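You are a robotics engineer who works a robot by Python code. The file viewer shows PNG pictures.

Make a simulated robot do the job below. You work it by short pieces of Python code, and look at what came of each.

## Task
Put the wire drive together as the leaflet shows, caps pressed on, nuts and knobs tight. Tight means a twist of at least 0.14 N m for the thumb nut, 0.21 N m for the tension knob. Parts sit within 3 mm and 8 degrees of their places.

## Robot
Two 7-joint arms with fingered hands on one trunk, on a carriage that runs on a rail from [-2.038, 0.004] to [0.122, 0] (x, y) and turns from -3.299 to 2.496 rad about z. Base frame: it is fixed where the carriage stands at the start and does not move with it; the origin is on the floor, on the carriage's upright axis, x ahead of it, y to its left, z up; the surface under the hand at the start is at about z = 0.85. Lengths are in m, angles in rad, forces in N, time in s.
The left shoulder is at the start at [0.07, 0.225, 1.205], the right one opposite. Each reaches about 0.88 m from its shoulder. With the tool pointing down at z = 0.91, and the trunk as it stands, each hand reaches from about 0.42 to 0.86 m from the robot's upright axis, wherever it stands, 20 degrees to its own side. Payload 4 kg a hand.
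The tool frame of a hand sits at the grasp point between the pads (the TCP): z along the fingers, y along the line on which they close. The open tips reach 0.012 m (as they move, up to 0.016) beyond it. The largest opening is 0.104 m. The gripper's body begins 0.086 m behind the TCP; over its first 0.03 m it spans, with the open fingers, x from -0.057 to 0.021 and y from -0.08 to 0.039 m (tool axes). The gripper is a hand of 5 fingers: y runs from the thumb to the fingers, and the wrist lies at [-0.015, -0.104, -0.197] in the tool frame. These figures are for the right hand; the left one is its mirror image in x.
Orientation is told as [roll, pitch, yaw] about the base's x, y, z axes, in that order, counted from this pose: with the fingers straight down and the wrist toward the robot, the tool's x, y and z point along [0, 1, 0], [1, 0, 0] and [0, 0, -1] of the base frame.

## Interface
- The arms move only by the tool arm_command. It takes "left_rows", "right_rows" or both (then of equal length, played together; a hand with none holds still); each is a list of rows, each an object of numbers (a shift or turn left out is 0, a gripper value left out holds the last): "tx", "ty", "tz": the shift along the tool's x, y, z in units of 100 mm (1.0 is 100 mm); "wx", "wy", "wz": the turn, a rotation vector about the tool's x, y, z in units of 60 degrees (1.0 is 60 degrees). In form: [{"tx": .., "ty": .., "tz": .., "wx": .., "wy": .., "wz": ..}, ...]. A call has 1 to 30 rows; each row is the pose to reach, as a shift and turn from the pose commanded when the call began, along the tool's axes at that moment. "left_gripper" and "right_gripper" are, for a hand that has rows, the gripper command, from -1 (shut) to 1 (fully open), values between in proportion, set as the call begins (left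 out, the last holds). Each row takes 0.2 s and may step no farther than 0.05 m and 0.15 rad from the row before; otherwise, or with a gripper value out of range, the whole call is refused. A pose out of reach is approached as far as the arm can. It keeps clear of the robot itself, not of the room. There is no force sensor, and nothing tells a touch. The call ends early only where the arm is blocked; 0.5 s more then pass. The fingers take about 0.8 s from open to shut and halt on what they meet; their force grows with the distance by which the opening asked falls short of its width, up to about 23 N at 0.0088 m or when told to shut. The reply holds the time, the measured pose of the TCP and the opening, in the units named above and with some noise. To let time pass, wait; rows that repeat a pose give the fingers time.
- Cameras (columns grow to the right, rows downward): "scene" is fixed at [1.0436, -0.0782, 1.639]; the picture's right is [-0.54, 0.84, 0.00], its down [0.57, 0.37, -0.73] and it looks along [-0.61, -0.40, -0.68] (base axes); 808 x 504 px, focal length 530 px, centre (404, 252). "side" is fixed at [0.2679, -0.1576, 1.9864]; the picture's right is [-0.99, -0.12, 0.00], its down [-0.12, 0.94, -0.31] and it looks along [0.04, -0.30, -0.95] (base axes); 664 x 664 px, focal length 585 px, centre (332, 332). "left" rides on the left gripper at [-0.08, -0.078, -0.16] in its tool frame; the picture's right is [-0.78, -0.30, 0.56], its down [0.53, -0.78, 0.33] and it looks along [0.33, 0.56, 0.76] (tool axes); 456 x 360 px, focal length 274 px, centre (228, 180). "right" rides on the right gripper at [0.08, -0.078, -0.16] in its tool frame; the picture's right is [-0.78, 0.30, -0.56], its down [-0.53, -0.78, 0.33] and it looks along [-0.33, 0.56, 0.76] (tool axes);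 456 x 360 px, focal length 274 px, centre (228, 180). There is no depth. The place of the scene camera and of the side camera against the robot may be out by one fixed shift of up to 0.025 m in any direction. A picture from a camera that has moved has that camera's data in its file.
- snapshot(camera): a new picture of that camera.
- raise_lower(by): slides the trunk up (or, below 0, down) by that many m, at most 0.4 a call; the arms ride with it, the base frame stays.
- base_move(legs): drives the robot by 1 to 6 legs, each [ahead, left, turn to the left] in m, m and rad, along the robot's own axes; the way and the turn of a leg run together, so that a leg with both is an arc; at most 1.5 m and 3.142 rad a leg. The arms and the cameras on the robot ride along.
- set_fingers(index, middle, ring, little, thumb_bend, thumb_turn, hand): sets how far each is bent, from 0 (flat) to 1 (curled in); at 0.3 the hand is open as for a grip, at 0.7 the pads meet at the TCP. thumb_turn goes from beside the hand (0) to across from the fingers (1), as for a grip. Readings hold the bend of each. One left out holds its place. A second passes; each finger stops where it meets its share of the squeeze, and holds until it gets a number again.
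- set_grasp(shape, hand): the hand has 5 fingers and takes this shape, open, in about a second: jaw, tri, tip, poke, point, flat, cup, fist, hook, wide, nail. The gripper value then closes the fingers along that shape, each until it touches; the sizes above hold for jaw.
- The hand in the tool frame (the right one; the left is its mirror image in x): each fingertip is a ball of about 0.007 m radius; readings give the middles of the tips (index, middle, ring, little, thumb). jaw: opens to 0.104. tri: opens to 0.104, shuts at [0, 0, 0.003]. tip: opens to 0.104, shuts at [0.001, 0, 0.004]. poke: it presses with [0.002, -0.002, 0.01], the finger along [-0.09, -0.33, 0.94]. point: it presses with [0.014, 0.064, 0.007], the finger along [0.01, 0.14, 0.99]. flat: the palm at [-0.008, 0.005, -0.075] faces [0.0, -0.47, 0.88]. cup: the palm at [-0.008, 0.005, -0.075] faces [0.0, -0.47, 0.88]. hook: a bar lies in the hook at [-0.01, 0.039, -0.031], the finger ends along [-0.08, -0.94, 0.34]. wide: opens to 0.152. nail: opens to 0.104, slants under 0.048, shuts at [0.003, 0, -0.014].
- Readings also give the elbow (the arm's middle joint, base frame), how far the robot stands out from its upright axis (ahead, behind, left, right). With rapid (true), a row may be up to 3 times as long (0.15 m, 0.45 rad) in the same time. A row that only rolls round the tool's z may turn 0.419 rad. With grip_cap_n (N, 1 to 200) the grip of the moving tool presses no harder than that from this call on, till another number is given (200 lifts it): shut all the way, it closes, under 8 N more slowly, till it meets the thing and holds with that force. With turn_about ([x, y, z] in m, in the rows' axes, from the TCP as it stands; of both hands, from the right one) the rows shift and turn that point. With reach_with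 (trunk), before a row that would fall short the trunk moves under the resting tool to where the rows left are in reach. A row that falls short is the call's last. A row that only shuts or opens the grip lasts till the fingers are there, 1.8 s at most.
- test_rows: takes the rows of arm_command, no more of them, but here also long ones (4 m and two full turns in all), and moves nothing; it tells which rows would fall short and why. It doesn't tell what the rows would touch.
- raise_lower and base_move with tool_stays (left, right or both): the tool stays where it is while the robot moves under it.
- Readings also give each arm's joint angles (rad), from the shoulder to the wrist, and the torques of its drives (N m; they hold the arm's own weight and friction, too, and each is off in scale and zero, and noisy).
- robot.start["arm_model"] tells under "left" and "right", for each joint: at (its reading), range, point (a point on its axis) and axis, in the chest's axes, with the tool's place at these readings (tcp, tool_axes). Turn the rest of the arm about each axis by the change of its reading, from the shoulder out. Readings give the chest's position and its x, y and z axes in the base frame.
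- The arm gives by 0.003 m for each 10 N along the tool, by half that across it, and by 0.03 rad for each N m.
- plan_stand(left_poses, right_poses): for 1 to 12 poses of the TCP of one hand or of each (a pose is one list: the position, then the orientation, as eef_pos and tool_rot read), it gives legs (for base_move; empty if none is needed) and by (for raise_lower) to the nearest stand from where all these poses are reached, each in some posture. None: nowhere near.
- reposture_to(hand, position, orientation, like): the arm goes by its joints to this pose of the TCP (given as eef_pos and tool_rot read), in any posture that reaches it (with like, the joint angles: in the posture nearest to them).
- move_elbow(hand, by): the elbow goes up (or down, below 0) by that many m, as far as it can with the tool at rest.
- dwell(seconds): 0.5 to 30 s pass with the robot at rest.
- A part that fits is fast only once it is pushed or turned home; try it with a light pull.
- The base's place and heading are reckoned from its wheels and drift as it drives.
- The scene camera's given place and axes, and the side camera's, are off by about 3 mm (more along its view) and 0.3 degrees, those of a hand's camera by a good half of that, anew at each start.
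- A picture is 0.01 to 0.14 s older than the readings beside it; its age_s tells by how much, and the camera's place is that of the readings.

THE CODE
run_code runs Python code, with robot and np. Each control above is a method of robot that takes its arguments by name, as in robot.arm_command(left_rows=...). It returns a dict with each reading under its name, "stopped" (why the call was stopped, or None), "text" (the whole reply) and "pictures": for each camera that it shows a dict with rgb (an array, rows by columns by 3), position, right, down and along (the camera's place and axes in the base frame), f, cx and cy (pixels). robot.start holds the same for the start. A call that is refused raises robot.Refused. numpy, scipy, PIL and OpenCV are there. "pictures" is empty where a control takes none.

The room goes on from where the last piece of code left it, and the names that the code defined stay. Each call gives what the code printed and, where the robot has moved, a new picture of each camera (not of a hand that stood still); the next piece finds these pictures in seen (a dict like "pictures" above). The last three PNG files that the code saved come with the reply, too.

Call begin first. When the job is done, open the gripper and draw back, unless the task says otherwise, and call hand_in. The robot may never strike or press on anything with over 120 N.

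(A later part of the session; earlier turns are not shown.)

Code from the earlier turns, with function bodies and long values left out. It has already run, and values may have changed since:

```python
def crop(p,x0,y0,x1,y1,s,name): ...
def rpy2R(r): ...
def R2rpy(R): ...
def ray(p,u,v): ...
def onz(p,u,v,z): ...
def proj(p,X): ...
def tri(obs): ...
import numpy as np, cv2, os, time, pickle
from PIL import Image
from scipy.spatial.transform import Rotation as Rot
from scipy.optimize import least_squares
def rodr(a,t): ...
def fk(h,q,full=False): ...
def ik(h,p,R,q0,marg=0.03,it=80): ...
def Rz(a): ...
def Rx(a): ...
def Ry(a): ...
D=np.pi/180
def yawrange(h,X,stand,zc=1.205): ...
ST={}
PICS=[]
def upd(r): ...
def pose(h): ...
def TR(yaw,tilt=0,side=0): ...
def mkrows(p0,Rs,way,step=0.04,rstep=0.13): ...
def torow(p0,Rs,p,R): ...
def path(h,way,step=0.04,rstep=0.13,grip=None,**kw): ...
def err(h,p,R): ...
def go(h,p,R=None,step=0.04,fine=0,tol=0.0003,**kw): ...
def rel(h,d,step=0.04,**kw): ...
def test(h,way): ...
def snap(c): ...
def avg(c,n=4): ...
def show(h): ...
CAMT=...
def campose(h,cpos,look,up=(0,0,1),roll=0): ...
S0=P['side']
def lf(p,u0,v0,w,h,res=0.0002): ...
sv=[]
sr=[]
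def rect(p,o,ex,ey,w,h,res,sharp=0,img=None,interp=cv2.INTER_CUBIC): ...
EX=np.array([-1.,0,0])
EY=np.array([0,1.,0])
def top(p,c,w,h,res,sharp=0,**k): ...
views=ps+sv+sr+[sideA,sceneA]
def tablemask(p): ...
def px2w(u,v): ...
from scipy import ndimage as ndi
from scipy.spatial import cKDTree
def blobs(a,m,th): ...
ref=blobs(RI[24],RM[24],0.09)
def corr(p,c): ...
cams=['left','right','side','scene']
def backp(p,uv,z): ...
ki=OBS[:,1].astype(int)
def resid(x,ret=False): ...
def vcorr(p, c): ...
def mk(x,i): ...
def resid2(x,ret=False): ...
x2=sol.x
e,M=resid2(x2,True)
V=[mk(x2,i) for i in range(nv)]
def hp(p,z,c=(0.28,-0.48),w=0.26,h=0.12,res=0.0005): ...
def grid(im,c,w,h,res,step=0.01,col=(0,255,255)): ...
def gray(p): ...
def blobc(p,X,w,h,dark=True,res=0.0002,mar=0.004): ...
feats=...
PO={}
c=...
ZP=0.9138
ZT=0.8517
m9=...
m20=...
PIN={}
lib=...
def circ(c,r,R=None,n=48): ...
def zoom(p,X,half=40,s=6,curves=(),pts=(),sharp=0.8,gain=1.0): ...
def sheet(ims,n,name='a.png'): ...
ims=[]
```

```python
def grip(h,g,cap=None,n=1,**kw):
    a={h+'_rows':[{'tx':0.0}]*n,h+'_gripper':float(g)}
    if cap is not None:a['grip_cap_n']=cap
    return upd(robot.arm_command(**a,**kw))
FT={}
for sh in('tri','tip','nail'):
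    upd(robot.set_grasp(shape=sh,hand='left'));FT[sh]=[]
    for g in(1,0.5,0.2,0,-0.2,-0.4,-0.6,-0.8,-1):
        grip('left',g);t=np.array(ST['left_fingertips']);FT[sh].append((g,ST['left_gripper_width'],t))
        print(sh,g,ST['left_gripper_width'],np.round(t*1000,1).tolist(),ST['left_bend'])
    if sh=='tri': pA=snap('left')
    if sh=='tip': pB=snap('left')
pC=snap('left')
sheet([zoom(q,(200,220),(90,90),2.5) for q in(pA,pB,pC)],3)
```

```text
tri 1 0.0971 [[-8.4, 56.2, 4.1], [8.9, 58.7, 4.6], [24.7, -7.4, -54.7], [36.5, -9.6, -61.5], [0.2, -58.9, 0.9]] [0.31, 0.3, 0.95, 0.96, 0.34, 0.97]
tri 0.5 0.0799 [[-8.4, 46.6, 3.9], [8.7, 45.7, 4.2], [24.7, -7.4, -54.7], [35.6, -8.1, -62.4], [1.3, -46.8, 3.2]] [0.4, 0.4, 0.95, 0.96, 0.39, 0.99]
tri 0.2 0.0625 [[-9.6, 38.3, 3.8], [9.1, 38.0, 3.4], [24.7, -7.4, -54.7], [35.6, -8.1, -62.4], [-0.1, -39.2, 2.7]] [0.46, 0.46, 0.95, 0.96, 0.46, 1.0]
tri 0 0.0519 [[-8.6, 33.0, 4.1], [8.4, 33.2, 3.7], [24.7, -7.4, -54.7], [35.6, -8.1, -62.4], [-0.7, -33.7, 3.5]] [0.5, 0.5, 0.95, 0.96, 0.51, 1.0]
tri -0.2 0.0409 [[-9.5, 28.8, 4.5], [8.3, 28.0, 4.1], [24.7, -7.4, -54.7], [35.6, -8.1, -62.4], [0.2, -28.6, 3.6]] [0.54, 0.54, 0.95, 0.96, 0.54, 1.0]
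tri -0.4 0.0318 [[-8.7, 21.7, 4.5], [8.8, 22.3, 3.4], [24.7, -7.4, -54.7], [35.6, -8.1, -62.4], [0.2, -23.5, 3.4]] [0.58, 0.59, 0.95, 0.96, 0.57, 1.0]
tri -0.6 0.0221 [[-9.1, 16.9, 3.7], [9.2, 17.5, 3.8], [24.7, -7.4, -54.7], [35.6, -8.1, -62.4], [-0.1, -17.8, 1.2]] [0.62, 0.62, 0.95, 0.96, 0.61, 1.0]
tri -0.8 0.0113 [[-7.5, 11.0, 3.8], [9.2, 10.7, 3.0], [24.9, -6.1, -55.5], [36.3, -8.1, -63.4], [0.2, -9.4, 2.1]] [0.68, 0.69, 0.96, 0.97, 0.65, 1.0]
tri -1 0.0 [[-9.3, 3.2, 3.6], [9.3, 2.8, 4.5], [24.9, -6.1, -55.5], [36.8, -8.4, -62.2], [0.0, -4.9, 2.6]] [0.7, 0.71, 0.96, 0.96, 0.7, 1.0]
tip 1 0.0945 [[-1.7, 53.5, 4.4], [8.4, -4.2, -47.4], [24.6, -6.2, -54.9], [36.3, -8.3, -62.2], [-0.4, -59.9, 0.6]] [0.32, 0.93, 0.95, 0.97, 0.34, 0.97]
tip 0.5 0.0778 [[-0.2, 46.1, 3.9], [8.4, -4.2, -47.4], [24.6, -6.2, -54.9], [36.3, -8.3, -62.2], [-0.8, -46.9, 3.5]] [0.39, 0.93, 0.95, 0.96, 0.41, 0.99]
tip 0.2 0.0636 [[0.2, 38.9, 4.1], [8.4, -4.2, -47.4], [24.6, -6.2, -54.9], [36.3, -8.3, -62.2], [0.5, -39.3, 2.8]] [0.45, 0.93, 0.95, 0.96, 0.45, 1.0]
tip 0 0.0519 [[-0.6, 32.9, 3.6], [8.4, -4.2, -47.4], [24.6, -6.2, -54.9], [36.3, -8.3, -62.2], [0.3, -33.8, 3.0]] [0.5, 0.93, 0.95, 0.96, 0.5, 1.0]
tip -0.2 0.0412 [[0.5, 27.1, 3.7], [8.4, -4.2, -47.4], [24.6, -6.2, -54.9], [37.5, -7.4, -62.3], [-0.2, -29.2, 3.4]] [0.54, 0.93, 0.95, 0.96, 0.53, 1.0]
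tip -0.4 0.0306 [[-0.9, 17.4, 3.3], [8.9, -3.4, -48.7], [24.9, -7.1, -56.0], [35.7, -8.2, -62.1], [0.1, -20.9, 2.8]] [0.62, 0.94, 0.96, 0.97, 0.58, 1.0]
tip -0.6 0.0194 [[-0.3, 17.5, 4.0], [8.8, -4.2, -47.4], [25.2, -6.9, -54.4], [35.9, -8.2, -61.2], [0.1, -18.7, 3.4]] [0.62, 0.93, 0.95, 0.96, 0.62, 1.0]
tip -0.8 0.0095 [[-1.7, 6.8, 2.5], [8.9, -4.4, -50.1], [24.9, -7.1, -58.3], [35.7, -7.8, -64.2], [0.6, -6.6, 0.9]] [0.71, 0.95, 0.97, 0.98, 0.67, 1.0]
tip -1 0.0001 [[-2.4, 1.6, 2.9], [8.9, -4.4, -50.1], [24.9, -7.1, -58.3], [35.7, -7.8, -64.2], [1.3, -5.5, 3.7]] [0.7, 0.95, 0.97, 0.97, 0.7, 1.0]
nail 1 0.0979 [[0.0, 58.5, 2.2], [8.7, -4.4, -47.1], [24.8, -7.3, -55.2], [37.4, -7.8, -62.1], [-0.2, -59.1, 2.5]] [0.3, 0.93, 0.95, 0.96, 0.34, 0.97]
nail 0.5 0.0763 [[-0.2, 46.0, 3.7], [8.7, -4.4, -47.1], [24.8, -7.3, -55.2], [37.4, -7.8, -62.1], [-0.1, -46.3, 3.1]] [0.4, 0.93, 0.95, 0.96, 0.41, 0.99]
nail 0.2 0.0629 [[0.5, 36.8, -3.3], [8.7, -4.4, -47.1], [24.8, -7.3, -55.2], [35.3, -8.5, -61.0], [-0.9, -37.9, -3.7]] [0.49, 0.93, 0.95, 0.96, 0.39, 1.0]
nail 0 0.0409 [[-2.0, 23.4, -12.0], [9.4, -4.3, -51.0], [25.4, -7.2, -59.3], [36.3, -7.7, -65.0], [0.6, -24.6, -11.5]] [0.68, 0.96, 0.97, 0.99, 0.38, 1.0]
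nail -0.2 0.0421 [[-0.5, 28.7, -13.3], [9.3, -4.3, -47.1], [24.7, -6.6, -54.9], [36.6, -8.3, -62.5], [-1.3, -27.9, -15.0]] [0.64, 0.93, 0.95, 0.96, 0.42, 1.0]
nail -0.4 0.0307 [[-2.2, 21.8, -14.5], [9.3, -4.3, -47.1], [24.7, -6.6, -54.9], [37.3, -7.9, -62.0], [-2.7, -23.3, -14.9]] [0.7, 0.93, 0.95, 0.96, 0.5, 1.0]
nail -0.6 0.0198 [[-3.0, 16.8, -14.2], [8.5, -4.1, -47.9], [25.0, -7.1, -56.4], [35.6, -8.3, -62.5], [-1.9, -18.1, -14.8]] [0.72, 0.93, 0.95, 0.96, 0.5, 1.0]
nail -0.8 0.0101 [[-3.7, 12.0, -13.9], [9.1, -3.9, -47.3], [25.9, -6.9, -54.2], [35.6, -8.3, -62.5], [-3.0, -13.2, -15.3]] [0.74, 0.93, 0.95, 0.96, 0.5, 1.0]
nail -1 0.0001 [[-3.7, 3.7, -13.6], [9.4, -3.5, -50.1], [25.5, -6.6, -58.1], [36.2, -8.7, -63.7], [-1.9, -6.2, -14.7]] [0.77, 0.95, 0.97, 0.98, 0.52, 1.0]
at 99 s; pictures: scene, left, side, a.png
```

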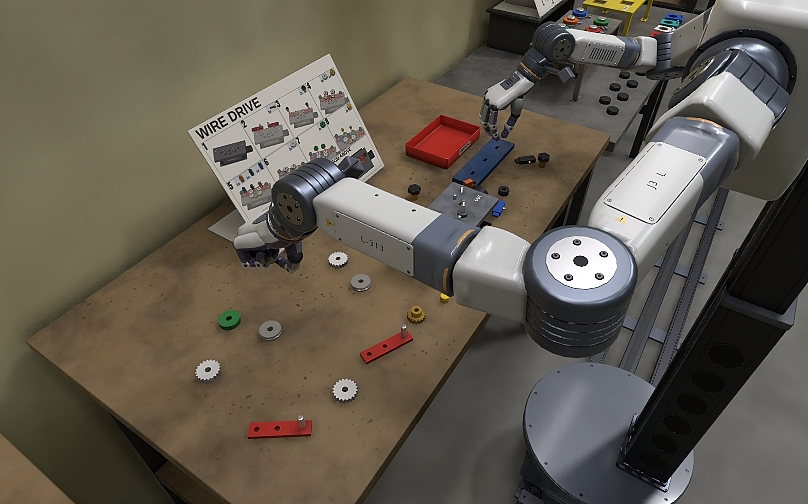

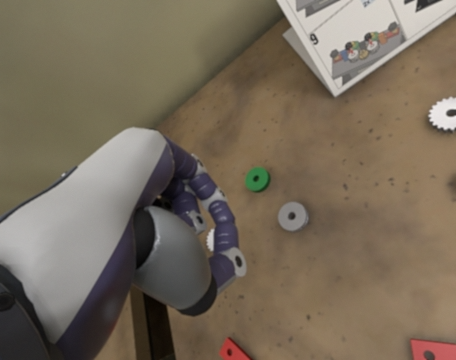

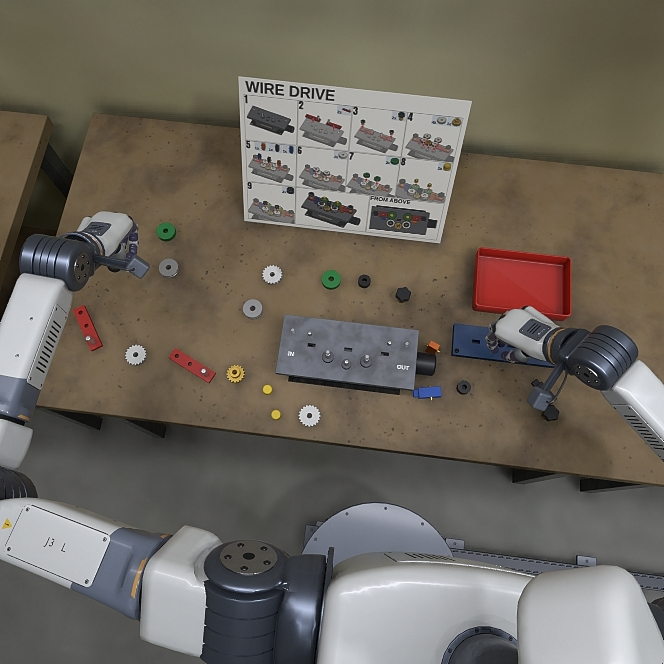

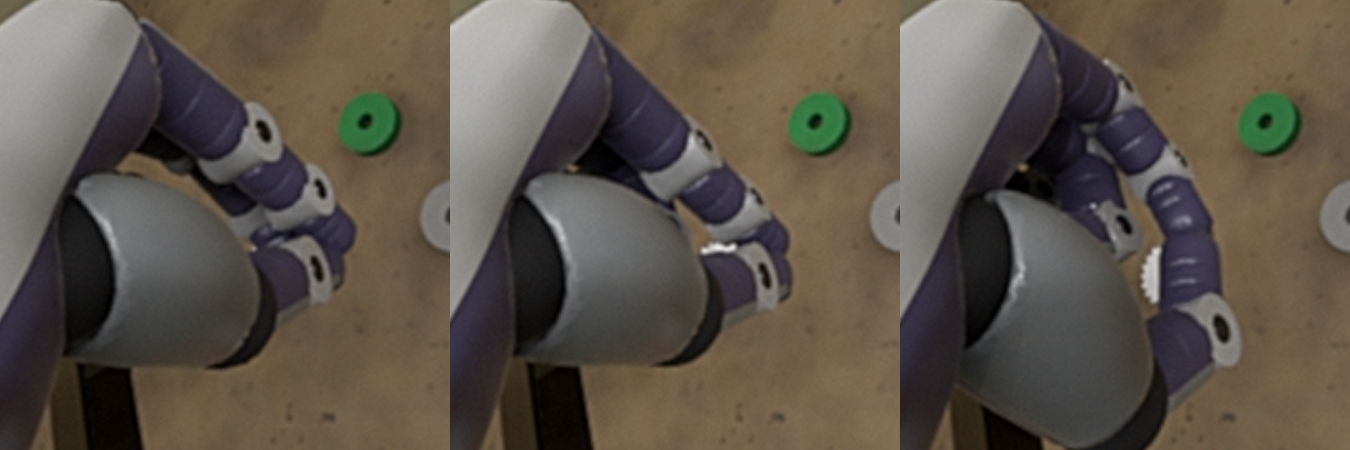

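```python
CC={c:x2[1+6*i:7+6*i].copy() for i,c in enumerate(cams)}
cnt=np.bincount(ki,minlength=len(ref));SPK=M[cnt>=2].copy();print(len(SPK))
lib=r'''
def gray(p): return p['rgb'].astype(np.float32).mean(2)
def corr(p,c):
    q=dict(p);Rc=np.stack([p['right'],p['down'],p['along']],1);U,_,Vt=np.linalg.svd(Rc);Rc=U@Vt
    q['position']=p['position']+Rc@c[:3];Rn=Rc@Rot.from_rotvec(c[3:6]).as_matrix()
    q['right'],q['down'],q['along']=Rn.T;return q
def vcorr(p,c):
    q=dict(p);Rw=rodv(c[3:]);q['position']=p['position']+c[:3]
    for k in('right','down','along'):q[k]=Rw@p[k]
    return q
def rodv(v): return cv2.Rodrigues(np.asarray(v,float))[0]
def tablemask(p):
    im=cv2.GaussianBlur(p['rgb'],(0,0),1.0).astype(float);s=im.sum(2)+1
    r,g,b=im[...,0]/s,im[...,1]/s,im[...,2]/s
    m=(r>0.37)&(r<0.50)&(g>0.30)&(g<0.36)&(r-g>0.035)&(b>0.17)&(s>90)
    m=cv2.morphologyEx(m.astype(np.uint8),cv2.MORPH_OPEN,np.ones((5,5),np.uint8))
    m=cv2.morphologyEx(m,cv2.MORPH_CLOSE,np.ones((7,7),np.uint8))
    m[:2]=0;m[-2:]=0;m[:,:2]=0;m[:,-2:]=0
    return m
def samp(img,uv):
    return ndi.map_coordinates(img,[uv[...,1]-0.5,uv[...,0]-0.5],order=1,mode='nearest')
def edges(p,img,X,Xn,rng=3.0,pol=0,th=4,mask=None):
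    """X: model points; Xn: points a little outward. Finds the edge along the image normal. Returns uv, normal, ok, strength"""
    X,Xt,Xo=X,Xn[0],Xn[1]
    uv=proj(p,X);t=proj(p,Xt)-uv;t/=np.linalg.norm(t,axis=1)[:,None]+1e-12
    n=np.c_[-t[:,1],t[:,0]];n*=np.sign(((proj(p,Xo)-uv)*n).sum(1)+1e-12)[:,None]
    s=np.arange(-rng-1,rng+1.01,0.25);Q=uv[:,None]+s[None,:,None]*n[:,None]
    if img.ndim==2: img=img[...,None]
    g=[]
    for c in range(img.shape[2]):
        pr=sum(samp(img[...,c],Q+k*t[:,None]) for k in(-0.7,0,0.7))/3
        g.append(ndi.gaussian_filter1d(pr,2.5,axis=1,order=1,mode='nearest')*4)
    g=np.array(g)
    g=np.sqrt((g**2).mean(0)) if pol==0 else -pol*g.mean(0)
    g=g[:,4:-4];s=s[4:-4];j=np.argmax(g,1);ok=(j>0)&(j<len(s)-1);j=np.clip(j,1,len(s)-2);i=np.arange(len(X))
    a,b,c=g[i,j-1],g[i,j],g[i,j+1];off=s[j]+0.25*0.5*(a-c)/np.minimum(a-2*b+c,-1e-6)
    H_,W_=img.shape[:2]
    ok&=(b>th)&(uv[:,0]>4)&(uv[:,0]<W_-4)&(uv[:,1]>4)&(uv[:,1]<H_-4)&(((X-p['position'])@p['along'])>0.02)
    e=uv+off[:,None]*n
    if mask is not None: ok&=samp(mask.astype(np.float32),e)<0.3
    return e,n,ok,b
def seg(a,b,out,d=0.002,trim=0.001):
    a,b=np.array(a,float),np.array(b,float);L=np.linalg.norm(b-a);t=(b-a)/L
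    s=np.linspace(trim,L-trim,max(2,int(L/d)));X=a+s[:,None]*t
    return np.stack([X,X+t*1e-4,X+np.array(out,float)*1e-4])
def ring(c,r,n=36,sgn=1,a0=0,a1=360):
    a=(a0+(np.arange(n)+.5)*(a1-a0)/n)*D;u=np.stack([np.cos(a),np.sin(a),0*a],1);t=np.stack([-np.sin(a),np.cos(a),0*a],1)
    X=np.asarray(c,float)+r*u;return np.stack([X,X+t*1e-4,X+sgn*u*1e-4])
def box2(x0,x1,y0,y1,z,d=0.002,trim=0.001,sides='abcd'):
    S={'a':((x0,y0,z),(x1,y0,z),(0,-1,0)),'b':((x0,y1,z),(x1,y1,z),(0,1,0)),'c':((x0,y0,z),(x0,y1,z),(-1,0,0)),'d':((x1,y0,z),(x1,y1,z),(1,0,0))}
    return np.concatenate([seg(*S[k],d,trim) for k in sides],1)
def handmask(p,grow=0.001):
    H_,W_=p['rgb'].shape[:2];m=np.zeros((H_,W_),np.uint8)
    if p.get('cam') not in('left','right'):return m
    sg=1 if p['cam']=='right' else -1
    poly=np.array([(456,205),(385,168),(330,124),(298,122),(280,138),(283,195),(262,205),(236,240),(228,268),(250,292),(315,275),(350,360),(456,360)])
    if sg<0: poly[:,0]=456-poly[:,0]
    cv2.fillPoly(m,[poly],1)
    if 'tips' in p:
        Rc=CAMR[p['cam']];cp=CAMP[p['cam']]
        def pr(X):
            d=(np.array(X)-cp)@Rc;return np.array([228+274.4*d[0]/d[2],180+274.4*d[1]/d[2]]),d[2]
        bases=[(0.008*sg,0.03,-0.085),(-0.011*sg,0.03,-0.085),(-0.028*sg,0.03,-0.085),(-0.043*sg,0.025,-0.09),(0.003*sg,-0.03,-0.07)]
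        for t,b in zip(p['tips'],bases):
            for s in np.linspace(0,1,25):
                uv,z=pr(t+(np.array(b)-t)*s);cv2.circle(m,(int(uv[0]),int(uv[1])),int(np.ceil((0.0072+0.006*min(1,s*2)+grow)*274.4/z)),1,-1)
    return m
def speck(q):
    res=0.0005;c=onz(q,228 if q['cam'] in('left','right') else q['cx'],q['cy']+30,ZT);c=np.array([np.clip(c[0],-0.1,0.8),-0.53,ZT]);Wd,Hd=0.8,0.46
    if q['cam'] in('side','scene'): c[0]=0.3;Wd=1.1
    g=np.log(q['rgb'].astype(np.float32).sum(2)+10)
    a=top(q,c,Wd,Hd,res,img=g);m=top(q,c,Wd,Hd,res,img=tablemask(q)&(1-handmask(q)),interp=cv2.INTER_NEAREST)
    a=cv2.GaussianBlur(a,(0,0),1.5)-cv2.GaussianBlur(a,(0,0),7);m=cv2.erode(m,np.ones((13,13),np.uint8))
    b=blobs(a*m,m,0.07)
    if len(b)<3:return np.zeros((0,3)),np.zeros((0,2))
    B=c+np.outer(b[:,0]*res-Wd/2,EX)+np.outer(b[:,1]*res-Hd/2,EY)
    d=(B[:,None]-SPK[None]).reshape(-1,3);d=d[np.linalg.norm(d,axis=1)<0.006]
    if len(d)<3:return np.zeros((0,3)),np.zeros((0,2))
    k=[(np.linalg.norm(d-x,axis=1)<0.0015).sum() for x in d];o=d[np.linalg.norm(d-d[np.argmax(k)],axis=1)<0.0015].mean(0)
    dd,j=cKDTree(B).query(SPK+o);ok=dd<0.0022
    return SPK[ok],proj(q,B[j[ok]])
def loc(p,verbose=False,slots=None):
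    q0=corr(p,CC[p['cam']]);X,uv=speck(q0);hm=handmask(p,0.002)
    g=gray(p);im=p['rgb'].astype(np.float32);br=(im[...,2]-im[...,0])*1.0
    c=np.zeros(6);E=[]
    for it in range(3):
        q=vcorr(q0,c);E=[]
        if it>0 or len(X)<6:
            rg=3.0 if (it==0) else 1.75
            for k in (SLOTS_FREE if slots is None else slots):
                m=SLOTM[k];e,n,ok,b=edges(q,g,m[0],m[1:],rg,-1,6,hm)
                if ok.mean()>0.5:E.append((m[0][ok],e[ok],n[ok],0.25))
            m=PLATEM;cp=q['position']
            sil=((m[2]-m[0])*(m[0]-cp)).sum(1)>0     # edges whose side face is hidden
            e,n,ok,b=edges(q,br,m[0],m[1:],rg,1,5,hm);ok&=sil
            tm=tablemask(p).astype(np.float32);ok&=samp(tm,e+4*n)>0.5
            E.append((m[0][ok],e[ok],n[ok],0.3))
        def f(c):
            q=vcorr(q0,c);r=[c/([.001]*3+[.003]*3)]
            if len(X): r.append(((proj(q,X)-uv)/0.25).ravel())
            for a,e,n,s in E:
                if len(a): r.append(((proj(q,a)-e)*n).sum(1)/s)
            return np.concatenate(r)
        s=least_squares(f,c,loss='cauchy',f_scale=1.5,x_scale=0.001);c=s.x
    q=vcorr(q0,c);q['c']=c;r=s.fun[6:]
    q['nf']=(len(X),sum(len(a[0]) for a in E))
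    if 'tp' in p:
        Rw=rodv(c[3:]);q['tR_true']=Rw@p['tR'];q['tp_true']=q['position']+Rw@(p['tp']-q0['position'])
    if verbose:print('loc',p['cam'],'n',q['nf'],'med',round(float(np.median(np.abs(r))),2) if len(r) else None,'dTCP mm',np.round((q['tp_true']-p['tp'])*1e3,1) if 'tp' in p else '','rot mrad',np.round(c[3:]*1e3,1))
    return q
def look(c,n=3,v=True): return loc(avg(c,n),v)
def fit(views,model,x0,sig,img=None,rngs=(4,2.5,1.5),th=4,ret=False,masks=None):
    """model(x,p)-> list of (pts[3,n,3], polarity, channel fn or None)"""
    x=np.array(x0,float);x0=x.copy();sig=np.array(sig,float)
    if isinstance(views,dict):views=[views]
    hms=[handmask(p) for p in views] if masks is None else masks
    for rg in rngs:
        E=[]
        for p,hm in zip(views,hms):
            im=p['rgb'].astype(np.float32)
            for k,(m,pol,ch) in enumerate(model(x,p,None)):
                e,n,ok,b=edges(p,im if ch is None else ch(im),m[0],m[1:],rg,pol,th,hm);E.append((p,k,ok,e[ok],n[ok]))
        xr=x.copy()
        def f(x):
            r=[];last=None
            for p,k,ok,e,n in E:
                if p is not last: mm=model(x,p,xr);last=p
                r.append(((proj(p,mm[k][0][0][ok])-e)*n).sum(1)/0.25)
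            r=np.concatenate(r);r=np.sign(r)*np.sqrt(2.25*np.log1p(r*r/2.25))
            return np.r_[r,(x-x0)/sig]
        s=least_squares(f,x,x_scale=sig);x=s.x
    n=len(s.fun)-len(x);sd=np.sqrt(np.diag(np.linalg.inv(s.jac.T@s.jac)))
    fit.info=dict(n=n,med=float(np.median(np.abs(s.fun[:n]))*0.25) if n else None,sd=sd,E=E)
    return x
'''
open('lib5.py','w').write(lib);exec(lib)
CAMP={};CAMR={}
for h,p in(('left',sv[0]),('right',sr[0])):
    q=corr(p,CC[h]);CAMP[h]=p['tR'].T@(q['position']-p['tp']);CAMR[h]=p['tR'].T@np.stack([q['right'],q['down'],q['along']],1)
print(CAMP)
PC=np.array([0.2718,-0.4711,ZP])
def xf(m,p,R): return m@R.T+p
# plate outline and slots
def pm(x,p,xr):
    xr=x if xr is None else xr
    R=Rz(x[0]);out=[]
    m=xf(box2(x[1],x[2],x[3],x[4],0,0.004,0.003,'a'),PC,R) if 0 else None
    for sd,(a,b,o) in {'a':((-.12,x[3],0),(.12,x[3],0),(0,-1,0)),'b':((-.12,x[4],0),(.12,x[4],0),(0,1,0)),'c':((x[1],-.045,0),(x[1],.055,0),(-1,0,0)),'d':((x[2],-.045,0),(x[2],.055,0),(1,0,0))}.items():
        m=xf(seg(a,b,o,0.0041),PC,R)
        if np.dot(o,PC+np.array(a)-p['position'])>0: out.append((m,1,lambda im:im[...,2]-im[...,0]))
    for u in(-1,0,1):
        cx=x[5]+u*x[7];cy=x[6];w,h=x[8]/2,x[9]/2
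        for a,b,o in[((cx-.006,cy-h,0),(cx+.006,cy-h,0),(0,-1,0)),((cx-.006,cy+h,0),(cx+.006,cy+h,0),(0,1,0)),((cx-w,cy-.0028,0),(cx-w,cy+.0028,0),(-1,0,0)),((cx+w,cy-.0028,0),(cx+w,cy+.0028,0),(1,0,0))]:
            out.append((xf(seg(a,b,o,0.0017),PC,R),-1,lambda im:im.mean(2)))
    return out
xp=fit([V[i] for i in(7,8,9,10,11,18,19,20,21)],pm,[0,-0.13,0.13,-0.053,0.062,0,0,0.07,0.0146,0.0066],[0.01]+[0.005]*9,rngs=(5,3,1.5));print(np.round(xp*1000,2),fit.info['n'],fit.info['med'])
```

```text
162
{'left': array([-0.078 , -0.0766, -0.162 ]), 'right': array([ 0.0789, -0.0759, -0.1612])}
[  -2.3  -129.89  129.84  -54.8    61.89   -0.      0.12   69.89   14.63    6.53] 1096 0.09724676013542663
at 99 s; pictures: none, as the robot has not moved
```

```python
PR=Rz(xp[0]);PC=PC+PR@np.array([0,xp[6],0])
def PL(u,v,w=0): return PC+PR@np.array([u,v,w])
PLATEM=xf(box2(-0.12987,0.12987,-0.0549,0.0618,0,0.005,0.004,'acd'),PC,PR)
SLOTM={k:xf(box2(u-0.00731,u+0.00731,-0.00326,0.00326,0,0.0017,0.0012),PC,PR) for k,u in(('L',0.0699),('M',0),('R',-0.0699))}
SLOTS_FREE=['L','M','R']
for k,X in PIN.items(): print(k,np.round(PR.T@(X-PC)*1000,2))
t=time.time()
for i in(7,8,9,11,19,20,21):
    q=loc(views[i],True);print('   vs BA',np.round((onz(q,*proj(V[i],PC),ZP)-PC)*1e3,2))
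print(time.time()-t)
upd(robot.set_grasp(shape='tri',hand='left'))
go('left',(0.60,-0.40,0.96),TR(-115),grip=-0.1,fine=1)
q1=look('left')
sd=loc(avg('side',4),True)
c=(0.575,-0.405,ZT+0.006);c2=(0.79,-0.46,ZT+0.006)
sheet([grid(top(q1,c,0.14,0.12,0.00025,1),c,0.14,0.12,0.00025),grid(top(V[13],c,0.14,0.12,0.00025,1),c,0.14,0.12,0.00025),grid(top(V[24],c,0.14,0.12,0.00025),c,0.14,0.12,0.00025),grid(top(corr(S0|{'cam':'side'},CC['side']),c2,0.14,0.12,0.00025),c2,0.14,0.12,0.00025)],2)
```

```text
studL [107.82 -20.48  15.79]
pinL [ 75.59 -19.88  10.77]
shL [35.86 20.3  39.42]
shP [ 0.25 30.75 25.51]
shR [-36.02  20.32  38.61]
pinR [-75.68 -20.32  11.11]
studR [-107.85  -20.4    16.09]
loc left n (17, 104) med 0.22 dTCP mm [-0.5  0.2 -0.6] rot mrad [ 1.6 -1.   1. ]
   vs BA [-0.17 -0.08  0.  ]
loc left n (29, 131) med 0.27 dTCP mm [ 0.6  0.2 -0.5] rot mrad [0.2 0.7 0.6]
   vs BA [0.   0.04 0.  ]
loc left n (30, 125) med 0.21 dTCP mm [-0.5  0.5 -0.9] rot mrad [ 0.3 -0.8  1.5]
   vs BA [-0.04  0.02  0.  ]
loc left n (33, 67) med 0.16 dTCP mm [ 0.2 -1.3  0.9] rot mrad [-1.7 -0.7 -5. ]
   vs BA [0.   0.06 0.  ]
loc right n (34, 115) med 0.2 dTCP mm [-0.  -0.1 -0.6] rot mrad [-0.1 -1.  -0.4]
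   vs BA [-0.02  0.    0.  ]
loc right n (35, 143) med 0.28 dTCP mm [ 0.7 -0.3 -0.1] rot mrad [0.7 0.4 0.5]
   vs BA [ 0.04 -0.02  0.  ]
loc right n (44, 145) med 0.27 dTCP mm [-0.7  0.3  0.6] rot mrad [ 0.5  0.4 -0.9]
   vs BA [0.1  0.07 0.  ]
5.825613260269165
loc left n (25, 4) med 0.18 dTCP mm [ 0.4  0.6 -0.5] rot mrad [ 0.8 -0.5 -1.3]
loc side n (146, 152) med 0.23 dTCP mm  rot mrad [-0.1  0.2 -0.1]
at 102 s; pictures: scene, left, side, a.png
```

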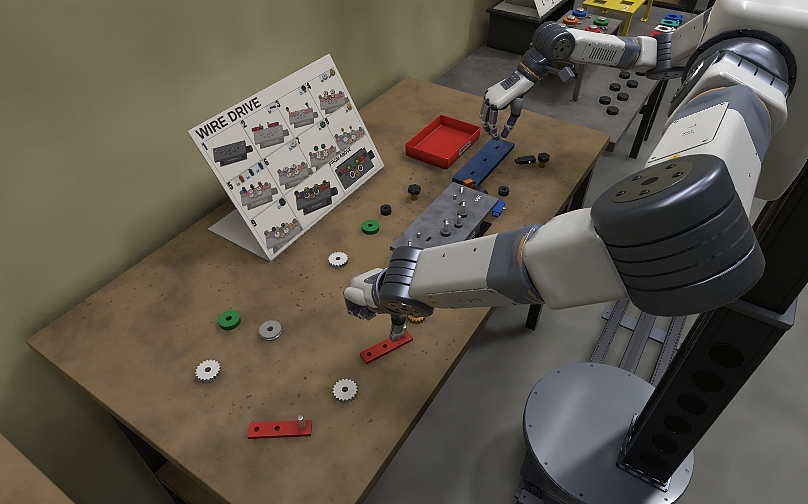

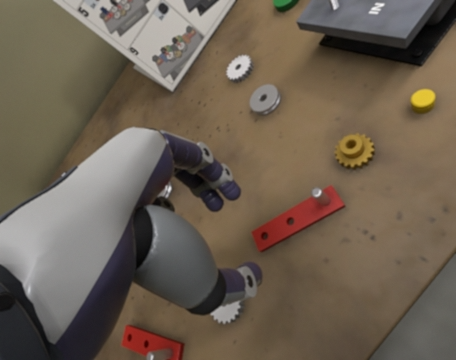

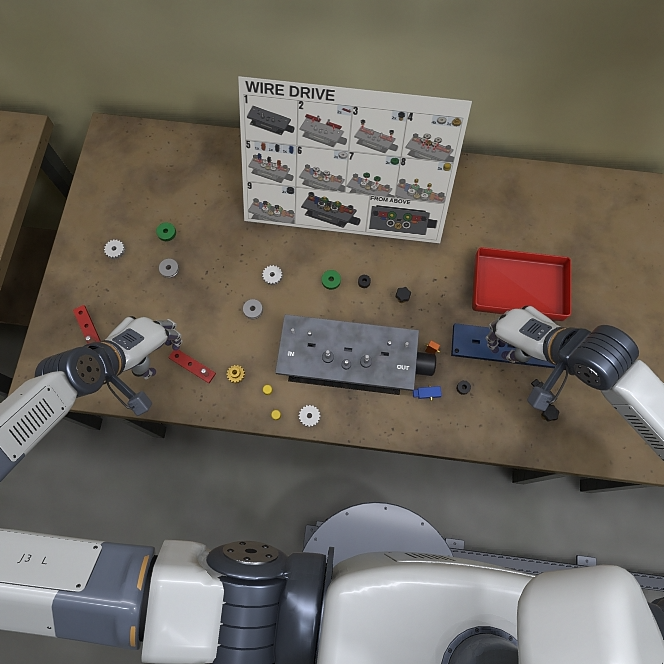

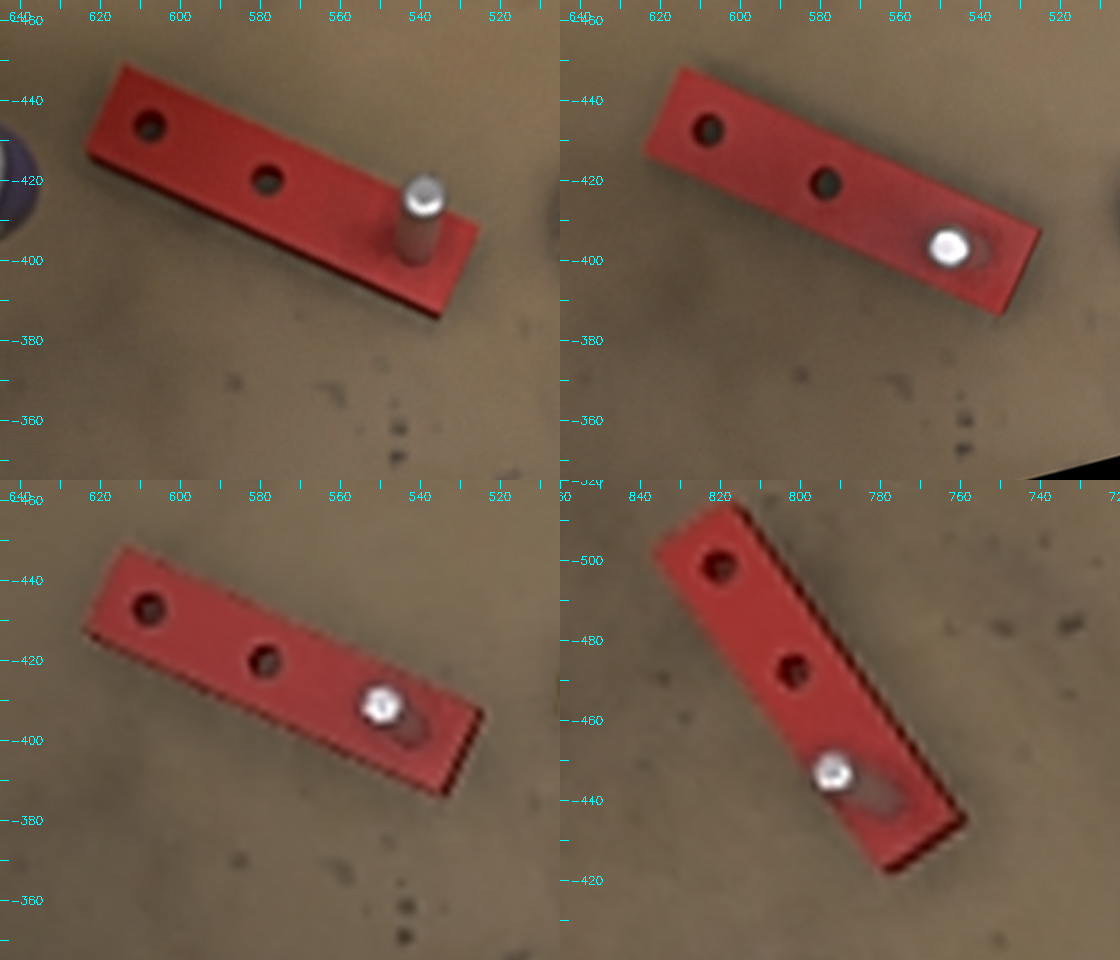

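```python
red=lambda im:im[...,0]
def am(x,p,xr):
    P_=np.array([x[0],x[1],ZT+x[3]]);R=Rz(x[2]);w=x[4]/2;out=[]
    for a,b,o in[((-.04,-w,0),(.03,-w,0),(0,-1,0)),((-.04,w,0),(.03,w,0),(0,1,0)),((x[5],-.01,0),(x[5],.01,0),(-1,0,0)),((x[6],-.01,0),(x[6],.01,0),(1,0,0))]:
        out.append((xf(seg(a,b,o,0.0019),P_,R),1,lambda im:im[...,0]-im[...,1]))
    out.append((xf(ring((0,0,0),x[7],20),P_,R),-1,red));out.append((xf(ring((x[8],0,0),x[9],20),P_,R),-1,red))
    return out
xa=fit([q1,V[13],V[24],V[7]],am,[0.5785,-0.4195,155*D,0.007,0.024,-0.044,0.052,0.0042,-0.032,0.0042],[.003,.003,.05]+[.003]*7);print(xa*1000,xa[2]/D,fit.info['med'])
print(tri([(q1,*proj(q1,(0.5388,-0.4162,ZT+0.006))),(V[13],*proj(V[13],(0.5478,-0.4033,ZT+0.006))),(V[24],*proj(V[24],(0.5497,-0.4088,ZT+0.006)))]))
sheet([zoom(p,(xa[0],xa[1],ZT),(70,50),4,[m[0][0] for m in am(xa,p,None)]) for p in(q1,V[13])],2)
```

```text
[ 578.4287 -419.1093 2710.9579    7.1246   24.3348  -44.8242   53.7354    3.8785  -32.0646    3.8998] 155.32644591318552 0.09562238330611043
(array([ 0.5416, -0.4021,  0.8891]), [0.0001, 0.0002, 0.0003])
at 102 s; pictures: a.png
```

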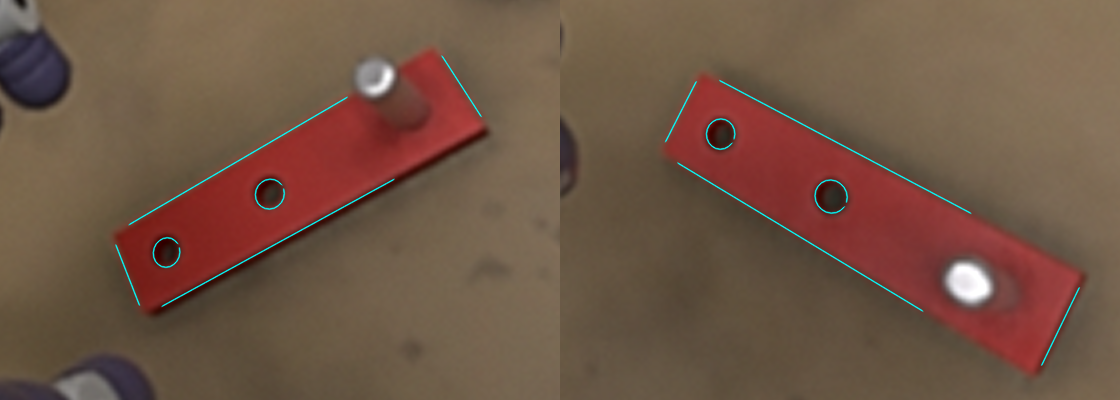

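```python
lib=r'''
def truepose(q): return q['tp_true'],q['tR_true']
def moveto(h,q,X,R,step=0.02,**kw):
    """move so that the true TCP (as located in picture q, taken at rest now) gets to X,R"""
    pt,Rt=truepose(q);p0,R0_=q['tp'],q['tR']
    return path(h,[(p0+(np.asarray(X)-pt),R@Rt.T@R0_)],step,**kw)
def G(w): return float(np.clip(w/0.052-1,-1,1))
def tips(h): return np.round(np.array(ST[h+'_fingertips'])*1e3,1).tolist()
def tq(h,n=3):
    a=[]
    for i in range(n):
        upd(robot.dwell(seconds=0.5));a.append(ST[h+'_joint torques'])
    return np.mean(a,0)
def ARMM(full=True):
    w=0.01205;out=[];rg=lambda im:im[...,0]-im[...,1];rd=lambda im:im[...,0]
    for a,b,o in[((-.043,-w,0),(.052,-w,0),(0,-1,0)),((-.043,w,0),(.052,w,0),(0,1,0)),((-.0446,-.01,0),(-.0446,.01,0),(-1,0,0)),((.0535,-.01,0),(.0535,.01,0),(1,0,0))]:
        out.append((seg(a,b,o,0.002),1,rg))
    out.append((ring((0,0,0),0.0039,16),-1,rd));out.append((ring((-0.032,0,0),0.0039,16),-1,rd))
    return out
def fitpose(views,M,P,R,sig=(.002,.002,.002,.03,.03,.05),rngs=(4,2.5,1.5),th=4,masks=None,v=True):
    """M: list of (pts,pol,channel) in the part's frame, or a function (view,P,R)->such a list"""
    P=np.array(P,float)
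    def model(x,p,xr):
        xr=x if xr is None else xr
        L=M(p,P+xr[:3],rodv(xr[3:])@R) if callable(M) else M
        Rr=rodv(x[3:])@R;return [(m@Rr.T+P+x[:3],pol,ch) for m,pol,ch in L]
    x=fit(views,model,np.zeros(6),sig,rngs=rngs,th=th,masks=masks)
    if v:print(' fit n',fit.info['n'],'med px %.2f'%fit.info['med'],'d mm',np.round(x[:3]*1e3,2),'deg',np.round(x[3:]/D,1),'sd',np.round(fit.info['sd'][:3]*1e3,2),np.round(fit.info['sd'][3:]/D,1))
    return P+x[:3],rodv(x[3:])@R
def curves(M,P,R,p=None):
    L=M(p,P,R) if callable(M) else M
    return [m[0]@R.T+P for m,_,_ in L]
def intool(q,P,R):
    pt,Rt=truepose(q);return Rt.T@(P-pt),Rt.T@R
def inworld(q,Pt,Rt_):
    pt,Rt=truepose(q);return pt+Rt@Pt,Rt@Rt_
def eul(R): return np.round(Rot.from_matrix(R).as_euler('xyz')/D,1)
'''
open('lib6.py','w').write(lib);exec(lib)
AP,AR=np.array([xa[0],xa[1],ZT+0.007]),Rz(xa[2])
Rg=TR(xa[2]/D-270);Xg=AP+AR@[-0.002,0,0];Xg[2]=ZT+0.0115
go('left',Xg+[0,0,0.04],Rg,grip=G(0.040),fine=1)
go('left',Xg+[0,0,0.012],Rg,step=0.015)
q=look('left');moveto('left',q,Xg,Rg,0.008);q=look('left');print(q['tp_true']-Xg);print(tips('left'))
sheet([zoom(q,AP,(80,60),5,curves(ARMM(),AP,AR))],1)
```

```text
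loc left n (21, 0) med 0.3 dTCP mm [ 0.8  0.  -0.6] rot mrad [-0.9  0.8 -0.9]
loc left n (20, 0) med 0.24 dTCP mm [-0.1  0.6  0.4] rot mrad [ 0.6  0.4 -0.4]
[-0.004   0.0021  0.0025]
[[-9.6, 27.2, 3.9], [9.4, 26.6, 4.9], [25.5, -6.6, -55.2], [36.5, -8.0, -61.7], [0.0, -28.2, 2.2]]
at 105 s; pictures: scene, left, side, a.png
```

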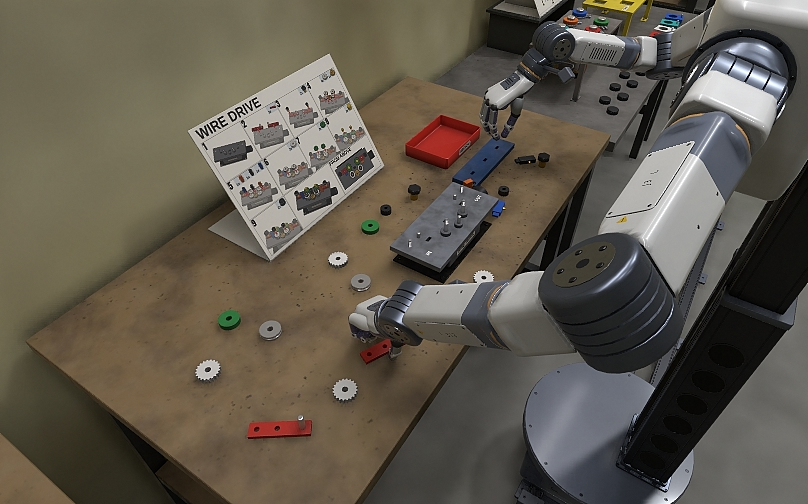

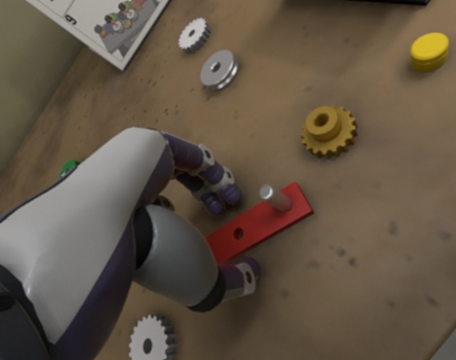

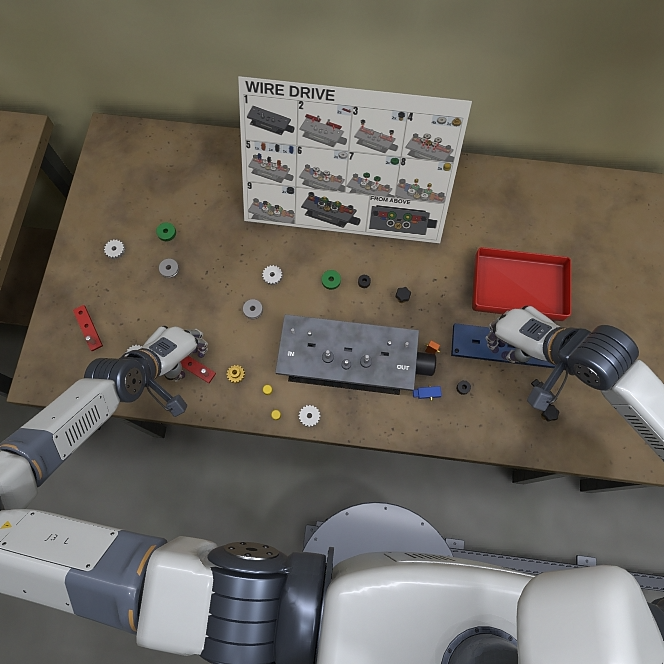

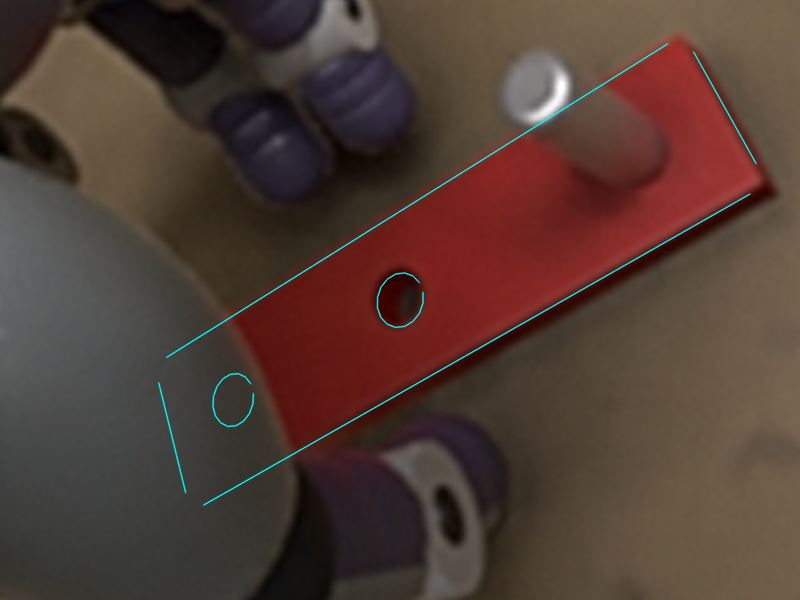

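```python
def tpfrom(p):
    q=corr(p,CC[p['cam']]);R=np.stack([q['right'],q['down'],q['along']],1)@CAMR[p['cam']].T
    return q['position']-R@CAMP[p['cam']],R
for p in PICS[-6:]:
    if 'tp' in p: print(p['cam'],p['tp'],tpfrom(p)[0])
print(Xg);show('left')
for i in range(2): upd(robot.dwell(seconds=0.5));print(ST['left_eef_pos'],ST['left_tool_rot'],ST['chest position'],ST['left_joint torques'])
for d in([0,0,0.02],[0,0,0.0],[0,0,-0.008],[0.001,0,0],[0.001,0,0],[-0.001,0,0]):
    p0=pose('left')[0];rel('left',d,0.01);a=pose('left')[0];t0=ST['time']
    upd(robot.dwell(seconds=1.0));b=pose('left')[0];print(d,np.round((a-p0)*1e3,1),np.round((b-p0)*1e3,1),t0,ST['chest position'],ST['left_joint angles'])
```

```text
left [ 0.6018 -0.4001  0.9619] [ 0.6005 -0.4     0.9609]
left [ 0.5795 -0.4212  0.8743] [ 0.5771 -0.4198  0.8737]
left [ 0.5764 -0.4185  0.8653] [ 0.5768 -0.4187  0.863 ]
[ 0.5802 -0.4199  0.8632]
left [ 0.5764 -0.4185  0.8653] [   0.4    0.2 -114.9] w 0.0409 q [0.202, 1.463, -0.941, 1.684, 1.726, -0.243, -0.518] elbow [0.6802, -0.0956, 1.2755]
[0.5766, -0.4183, 0.8655] [0.007, 0.004, -2.005] [0.1192, -0.0006, 1.3236] [8.01, 16.19, 4.95, 0.88, 0.22, 0.46, 0.01]
[0.5766, -0.4184, 0.8656] [0.007, 0.004, -2.005] [0.1191, -0.0006, 1.3236] [8.29, 15.36, 4.27, 0.67, 0.26, 0.51, 0.02]
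[0, 0, 0.02] [-0.7 -1.  19.4] [-0.9 -1.  19.3] 107.2 [0.1191, -0.0006, 1.3236] [0.213, 1.51, -0.932, 1.733, 1.709, -0.255, -0.469]
[0, 0, 0.0] [0. 0. 0.] [0. 0. 0.] 108.4 [0.1191, -0.0006, 1.3236] [0.213, 1.51, -0.932, 1.733, 1.709, -0.255, -0.469]
[0, 0, -0.008] [ 2.7 -0.8 -6.4] [ 2.9 -0.8 -6.4] 110.1 [0.1191, -0.0006, 1.3236] [0.209, 1.489, -0.934, 1.712, 1.709, -0.253, -0.483]
[0.001, 0, 0] [-0.3  0.9 -0.7] [-0.1  0.9 -0.8] 111.6 [0.1191, -0.0006, 1.3236] [0.208, 1.491, -0.934, 1.71, 1.721, -0.251, -0.494]
[0.001, 0, 0] [ 0.8 -0.3 -1.3] [ 0.7 -0.2 -1.4] 112.9 [0.1191, -0.0006, 1.3236] [0.206, 1.491, -0.932, 1.707, 1.737, -0.253, -0.511]
[-0.001, 0, 0] [-0.9  0.   1.6] [-0.8 -0.1  1.7] 114.6 [0.1191, -0.0006, 1.3236] [0.209, 1.491, -0.93, 1.709, 1.726, -0.255, -0.499]
at 116 s; pictures: scene, left, side
```

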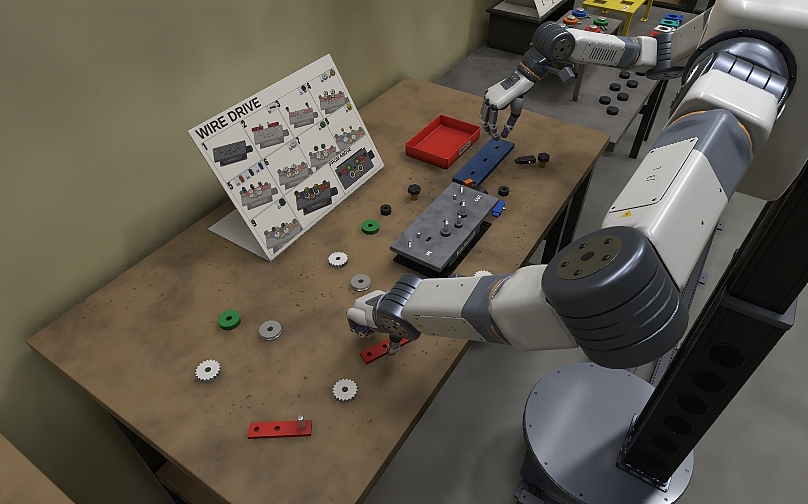

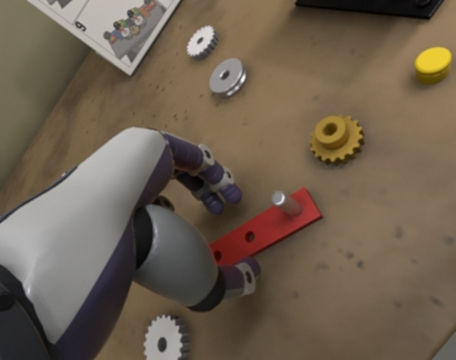

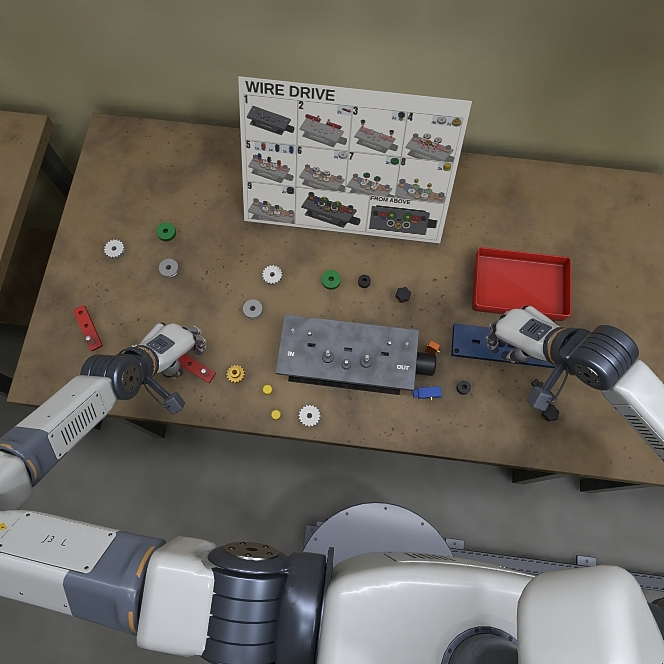

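```python
for h in('left','right'):
    A=[];B=[]
    for p in PICS:
        if p['cam']==h:
            q=corr(p,CC[h]);A.append(p['tR'].T@(q['position']-p['tp']));B.append(p['tR'].T@np.stack([q['right'],q['down'],q['along']],1))
    A=np.array(A);print(h,len(A),A.mean(0),A.std(0),Rot.from_matrix(np.array(B)).mean().as_matrix().T,'nominal+corr',CAMT[h][0]+CAMT[h][1]@CC[h][:3])
    CAMP[h]=(A.mean(0)+CAMT[h][0]+CAMT[h][1]@CC[h][:3])/2;CAMR[h]=Rot.from_matrix(np.array(B)).mean().as_matrix()
def camtool(q):
    R=np.stack([q['right'],q['down'],q['along']],1)@CAMR[q['cam']].T
    return q['position']-R@CAMP[q['cam']],R
p0,Rr=camtool(look('left',2,False));cum=np.zeros(3)
for d in([0,0,0.01],[0,0,-0.005],[0.001,0,0],[0.001,0,0],[-0.001,0,0],[-0.001,0,0],[0,0.001,0],[0,0.001,0],[0,-0.002,0],[0,0,-0.002],[0,0,-0.002]):
    r=upd(robot.arm_command(left_rows=[torow(np.zeros(3),Rr,np.array(d),Rr)]));cum+=d
    q=look('left',2,False);pt,Rt=camtool(q)
    print(np.round(cum*1e3,1),'seen',np.round((pt-p0)*1e3,2),np.round(Rot.from_matrix(Rt@Rr.T).as_rotvec()*1e3,1),'read',np.round((pose('left')[0]-p0)*1e3,1),'pic',np.round((tpfrom(PICS[-1])[0]-p0)*1e3,1),q['nf'])
```

```text
left 19 [-0.0791 -0.0763 -0.1613] [0.0008 0.0009 0.0007] [[-0.7776 -0.2971  0.5542]
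 [ 0.5339 -0.7776  0.3322]
 [ 0.3323  0.5542  0.7632]] nominal+corr [-0.0796 -0.0772 -0.1607]
right 9 [ 0.0787 -0.0771 -0.1597] [0.0008 0.0007 0.0008] [[-0.774   0.2962 -0.5596]
 [-0.5366 -0.776   0.3315]
 [-0.3361  0.5569  0.7596]] nominal+corr [ 0.0785 -0.0777 -0.1594]
[ 0.  0. 10.] seen [0.09 0.41 9.34] [-0.6 -0.7 -0.1] read [0.3 0.9 9.7] pic [0.  0.8 9.6] (20, 0)
[0. 0. 5.] seen [-0.08  0.31  4.1 ] [-0.1  0.8 -0.4] read [0.7 0.7 4. ] pic [0.8 1.  3.7] (20, 0)
[1. 0. 5.] seen [1.19 1.37 4.27] [-0.4  0.  -0.3] read [0.8 1.2 4.3] pic [1.2 3.1 4.7] (19, 0)
[2. 0. 5.] seen [1.9  0.65 4.25] [0.  0.6 0.3] read [2.2 1.4 5.1] pic [2.5 0.9 4.9] (20, 0)
[1. 0. 5.] seen [1.18 0.01 4.23] [-0.3  0.1 -0.4] read [1.1 1.  3.6] pic [2.2 1.5 3.7] (19, 0)
[0. 0. 5.] seen [0.05 0.98 4.33] [0.1 0.2 0.2] read [0.4 2.3 5.3] pic [0.4 1.8 4.8] (19, 0)
[0. 1. 5.] seen [0.09 1.01 4.31] [0.1 0.  0.1] read [0.4 2.3 5.2] pic [0.4 1.8 4.7] (20, 0)
[0. 2. 5.] seen [0.38 2.3  4.52] [-0.   0.2 -0.4] read [-1.3  2.3  5.3] pic [1.3 2.2 4.4] (20, 0)
[0. 0. 5.] seen [0.13 1.2  4.3 ] [ 0.4  0.5 -0.3] read [0.8 2.5 4. ] pic [1.1 2.6 3.9] (19, 0)
[0. 0. 3.] seen [0.09 0.92 2.34] [ 0.   0.2 -0.4] read [0.3 1.7 2.8] pic [0.5 2.1 2.7] (20, 0)
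[0. 0. 1.] seen [0.29 0.91 0.06] [-0.2  0.  -0.1] read [ 0.4  0.8 -0.1] pic [-0.7  1.1 -0.5] (20, 0)
at 121 s; pictures: scene, side
```

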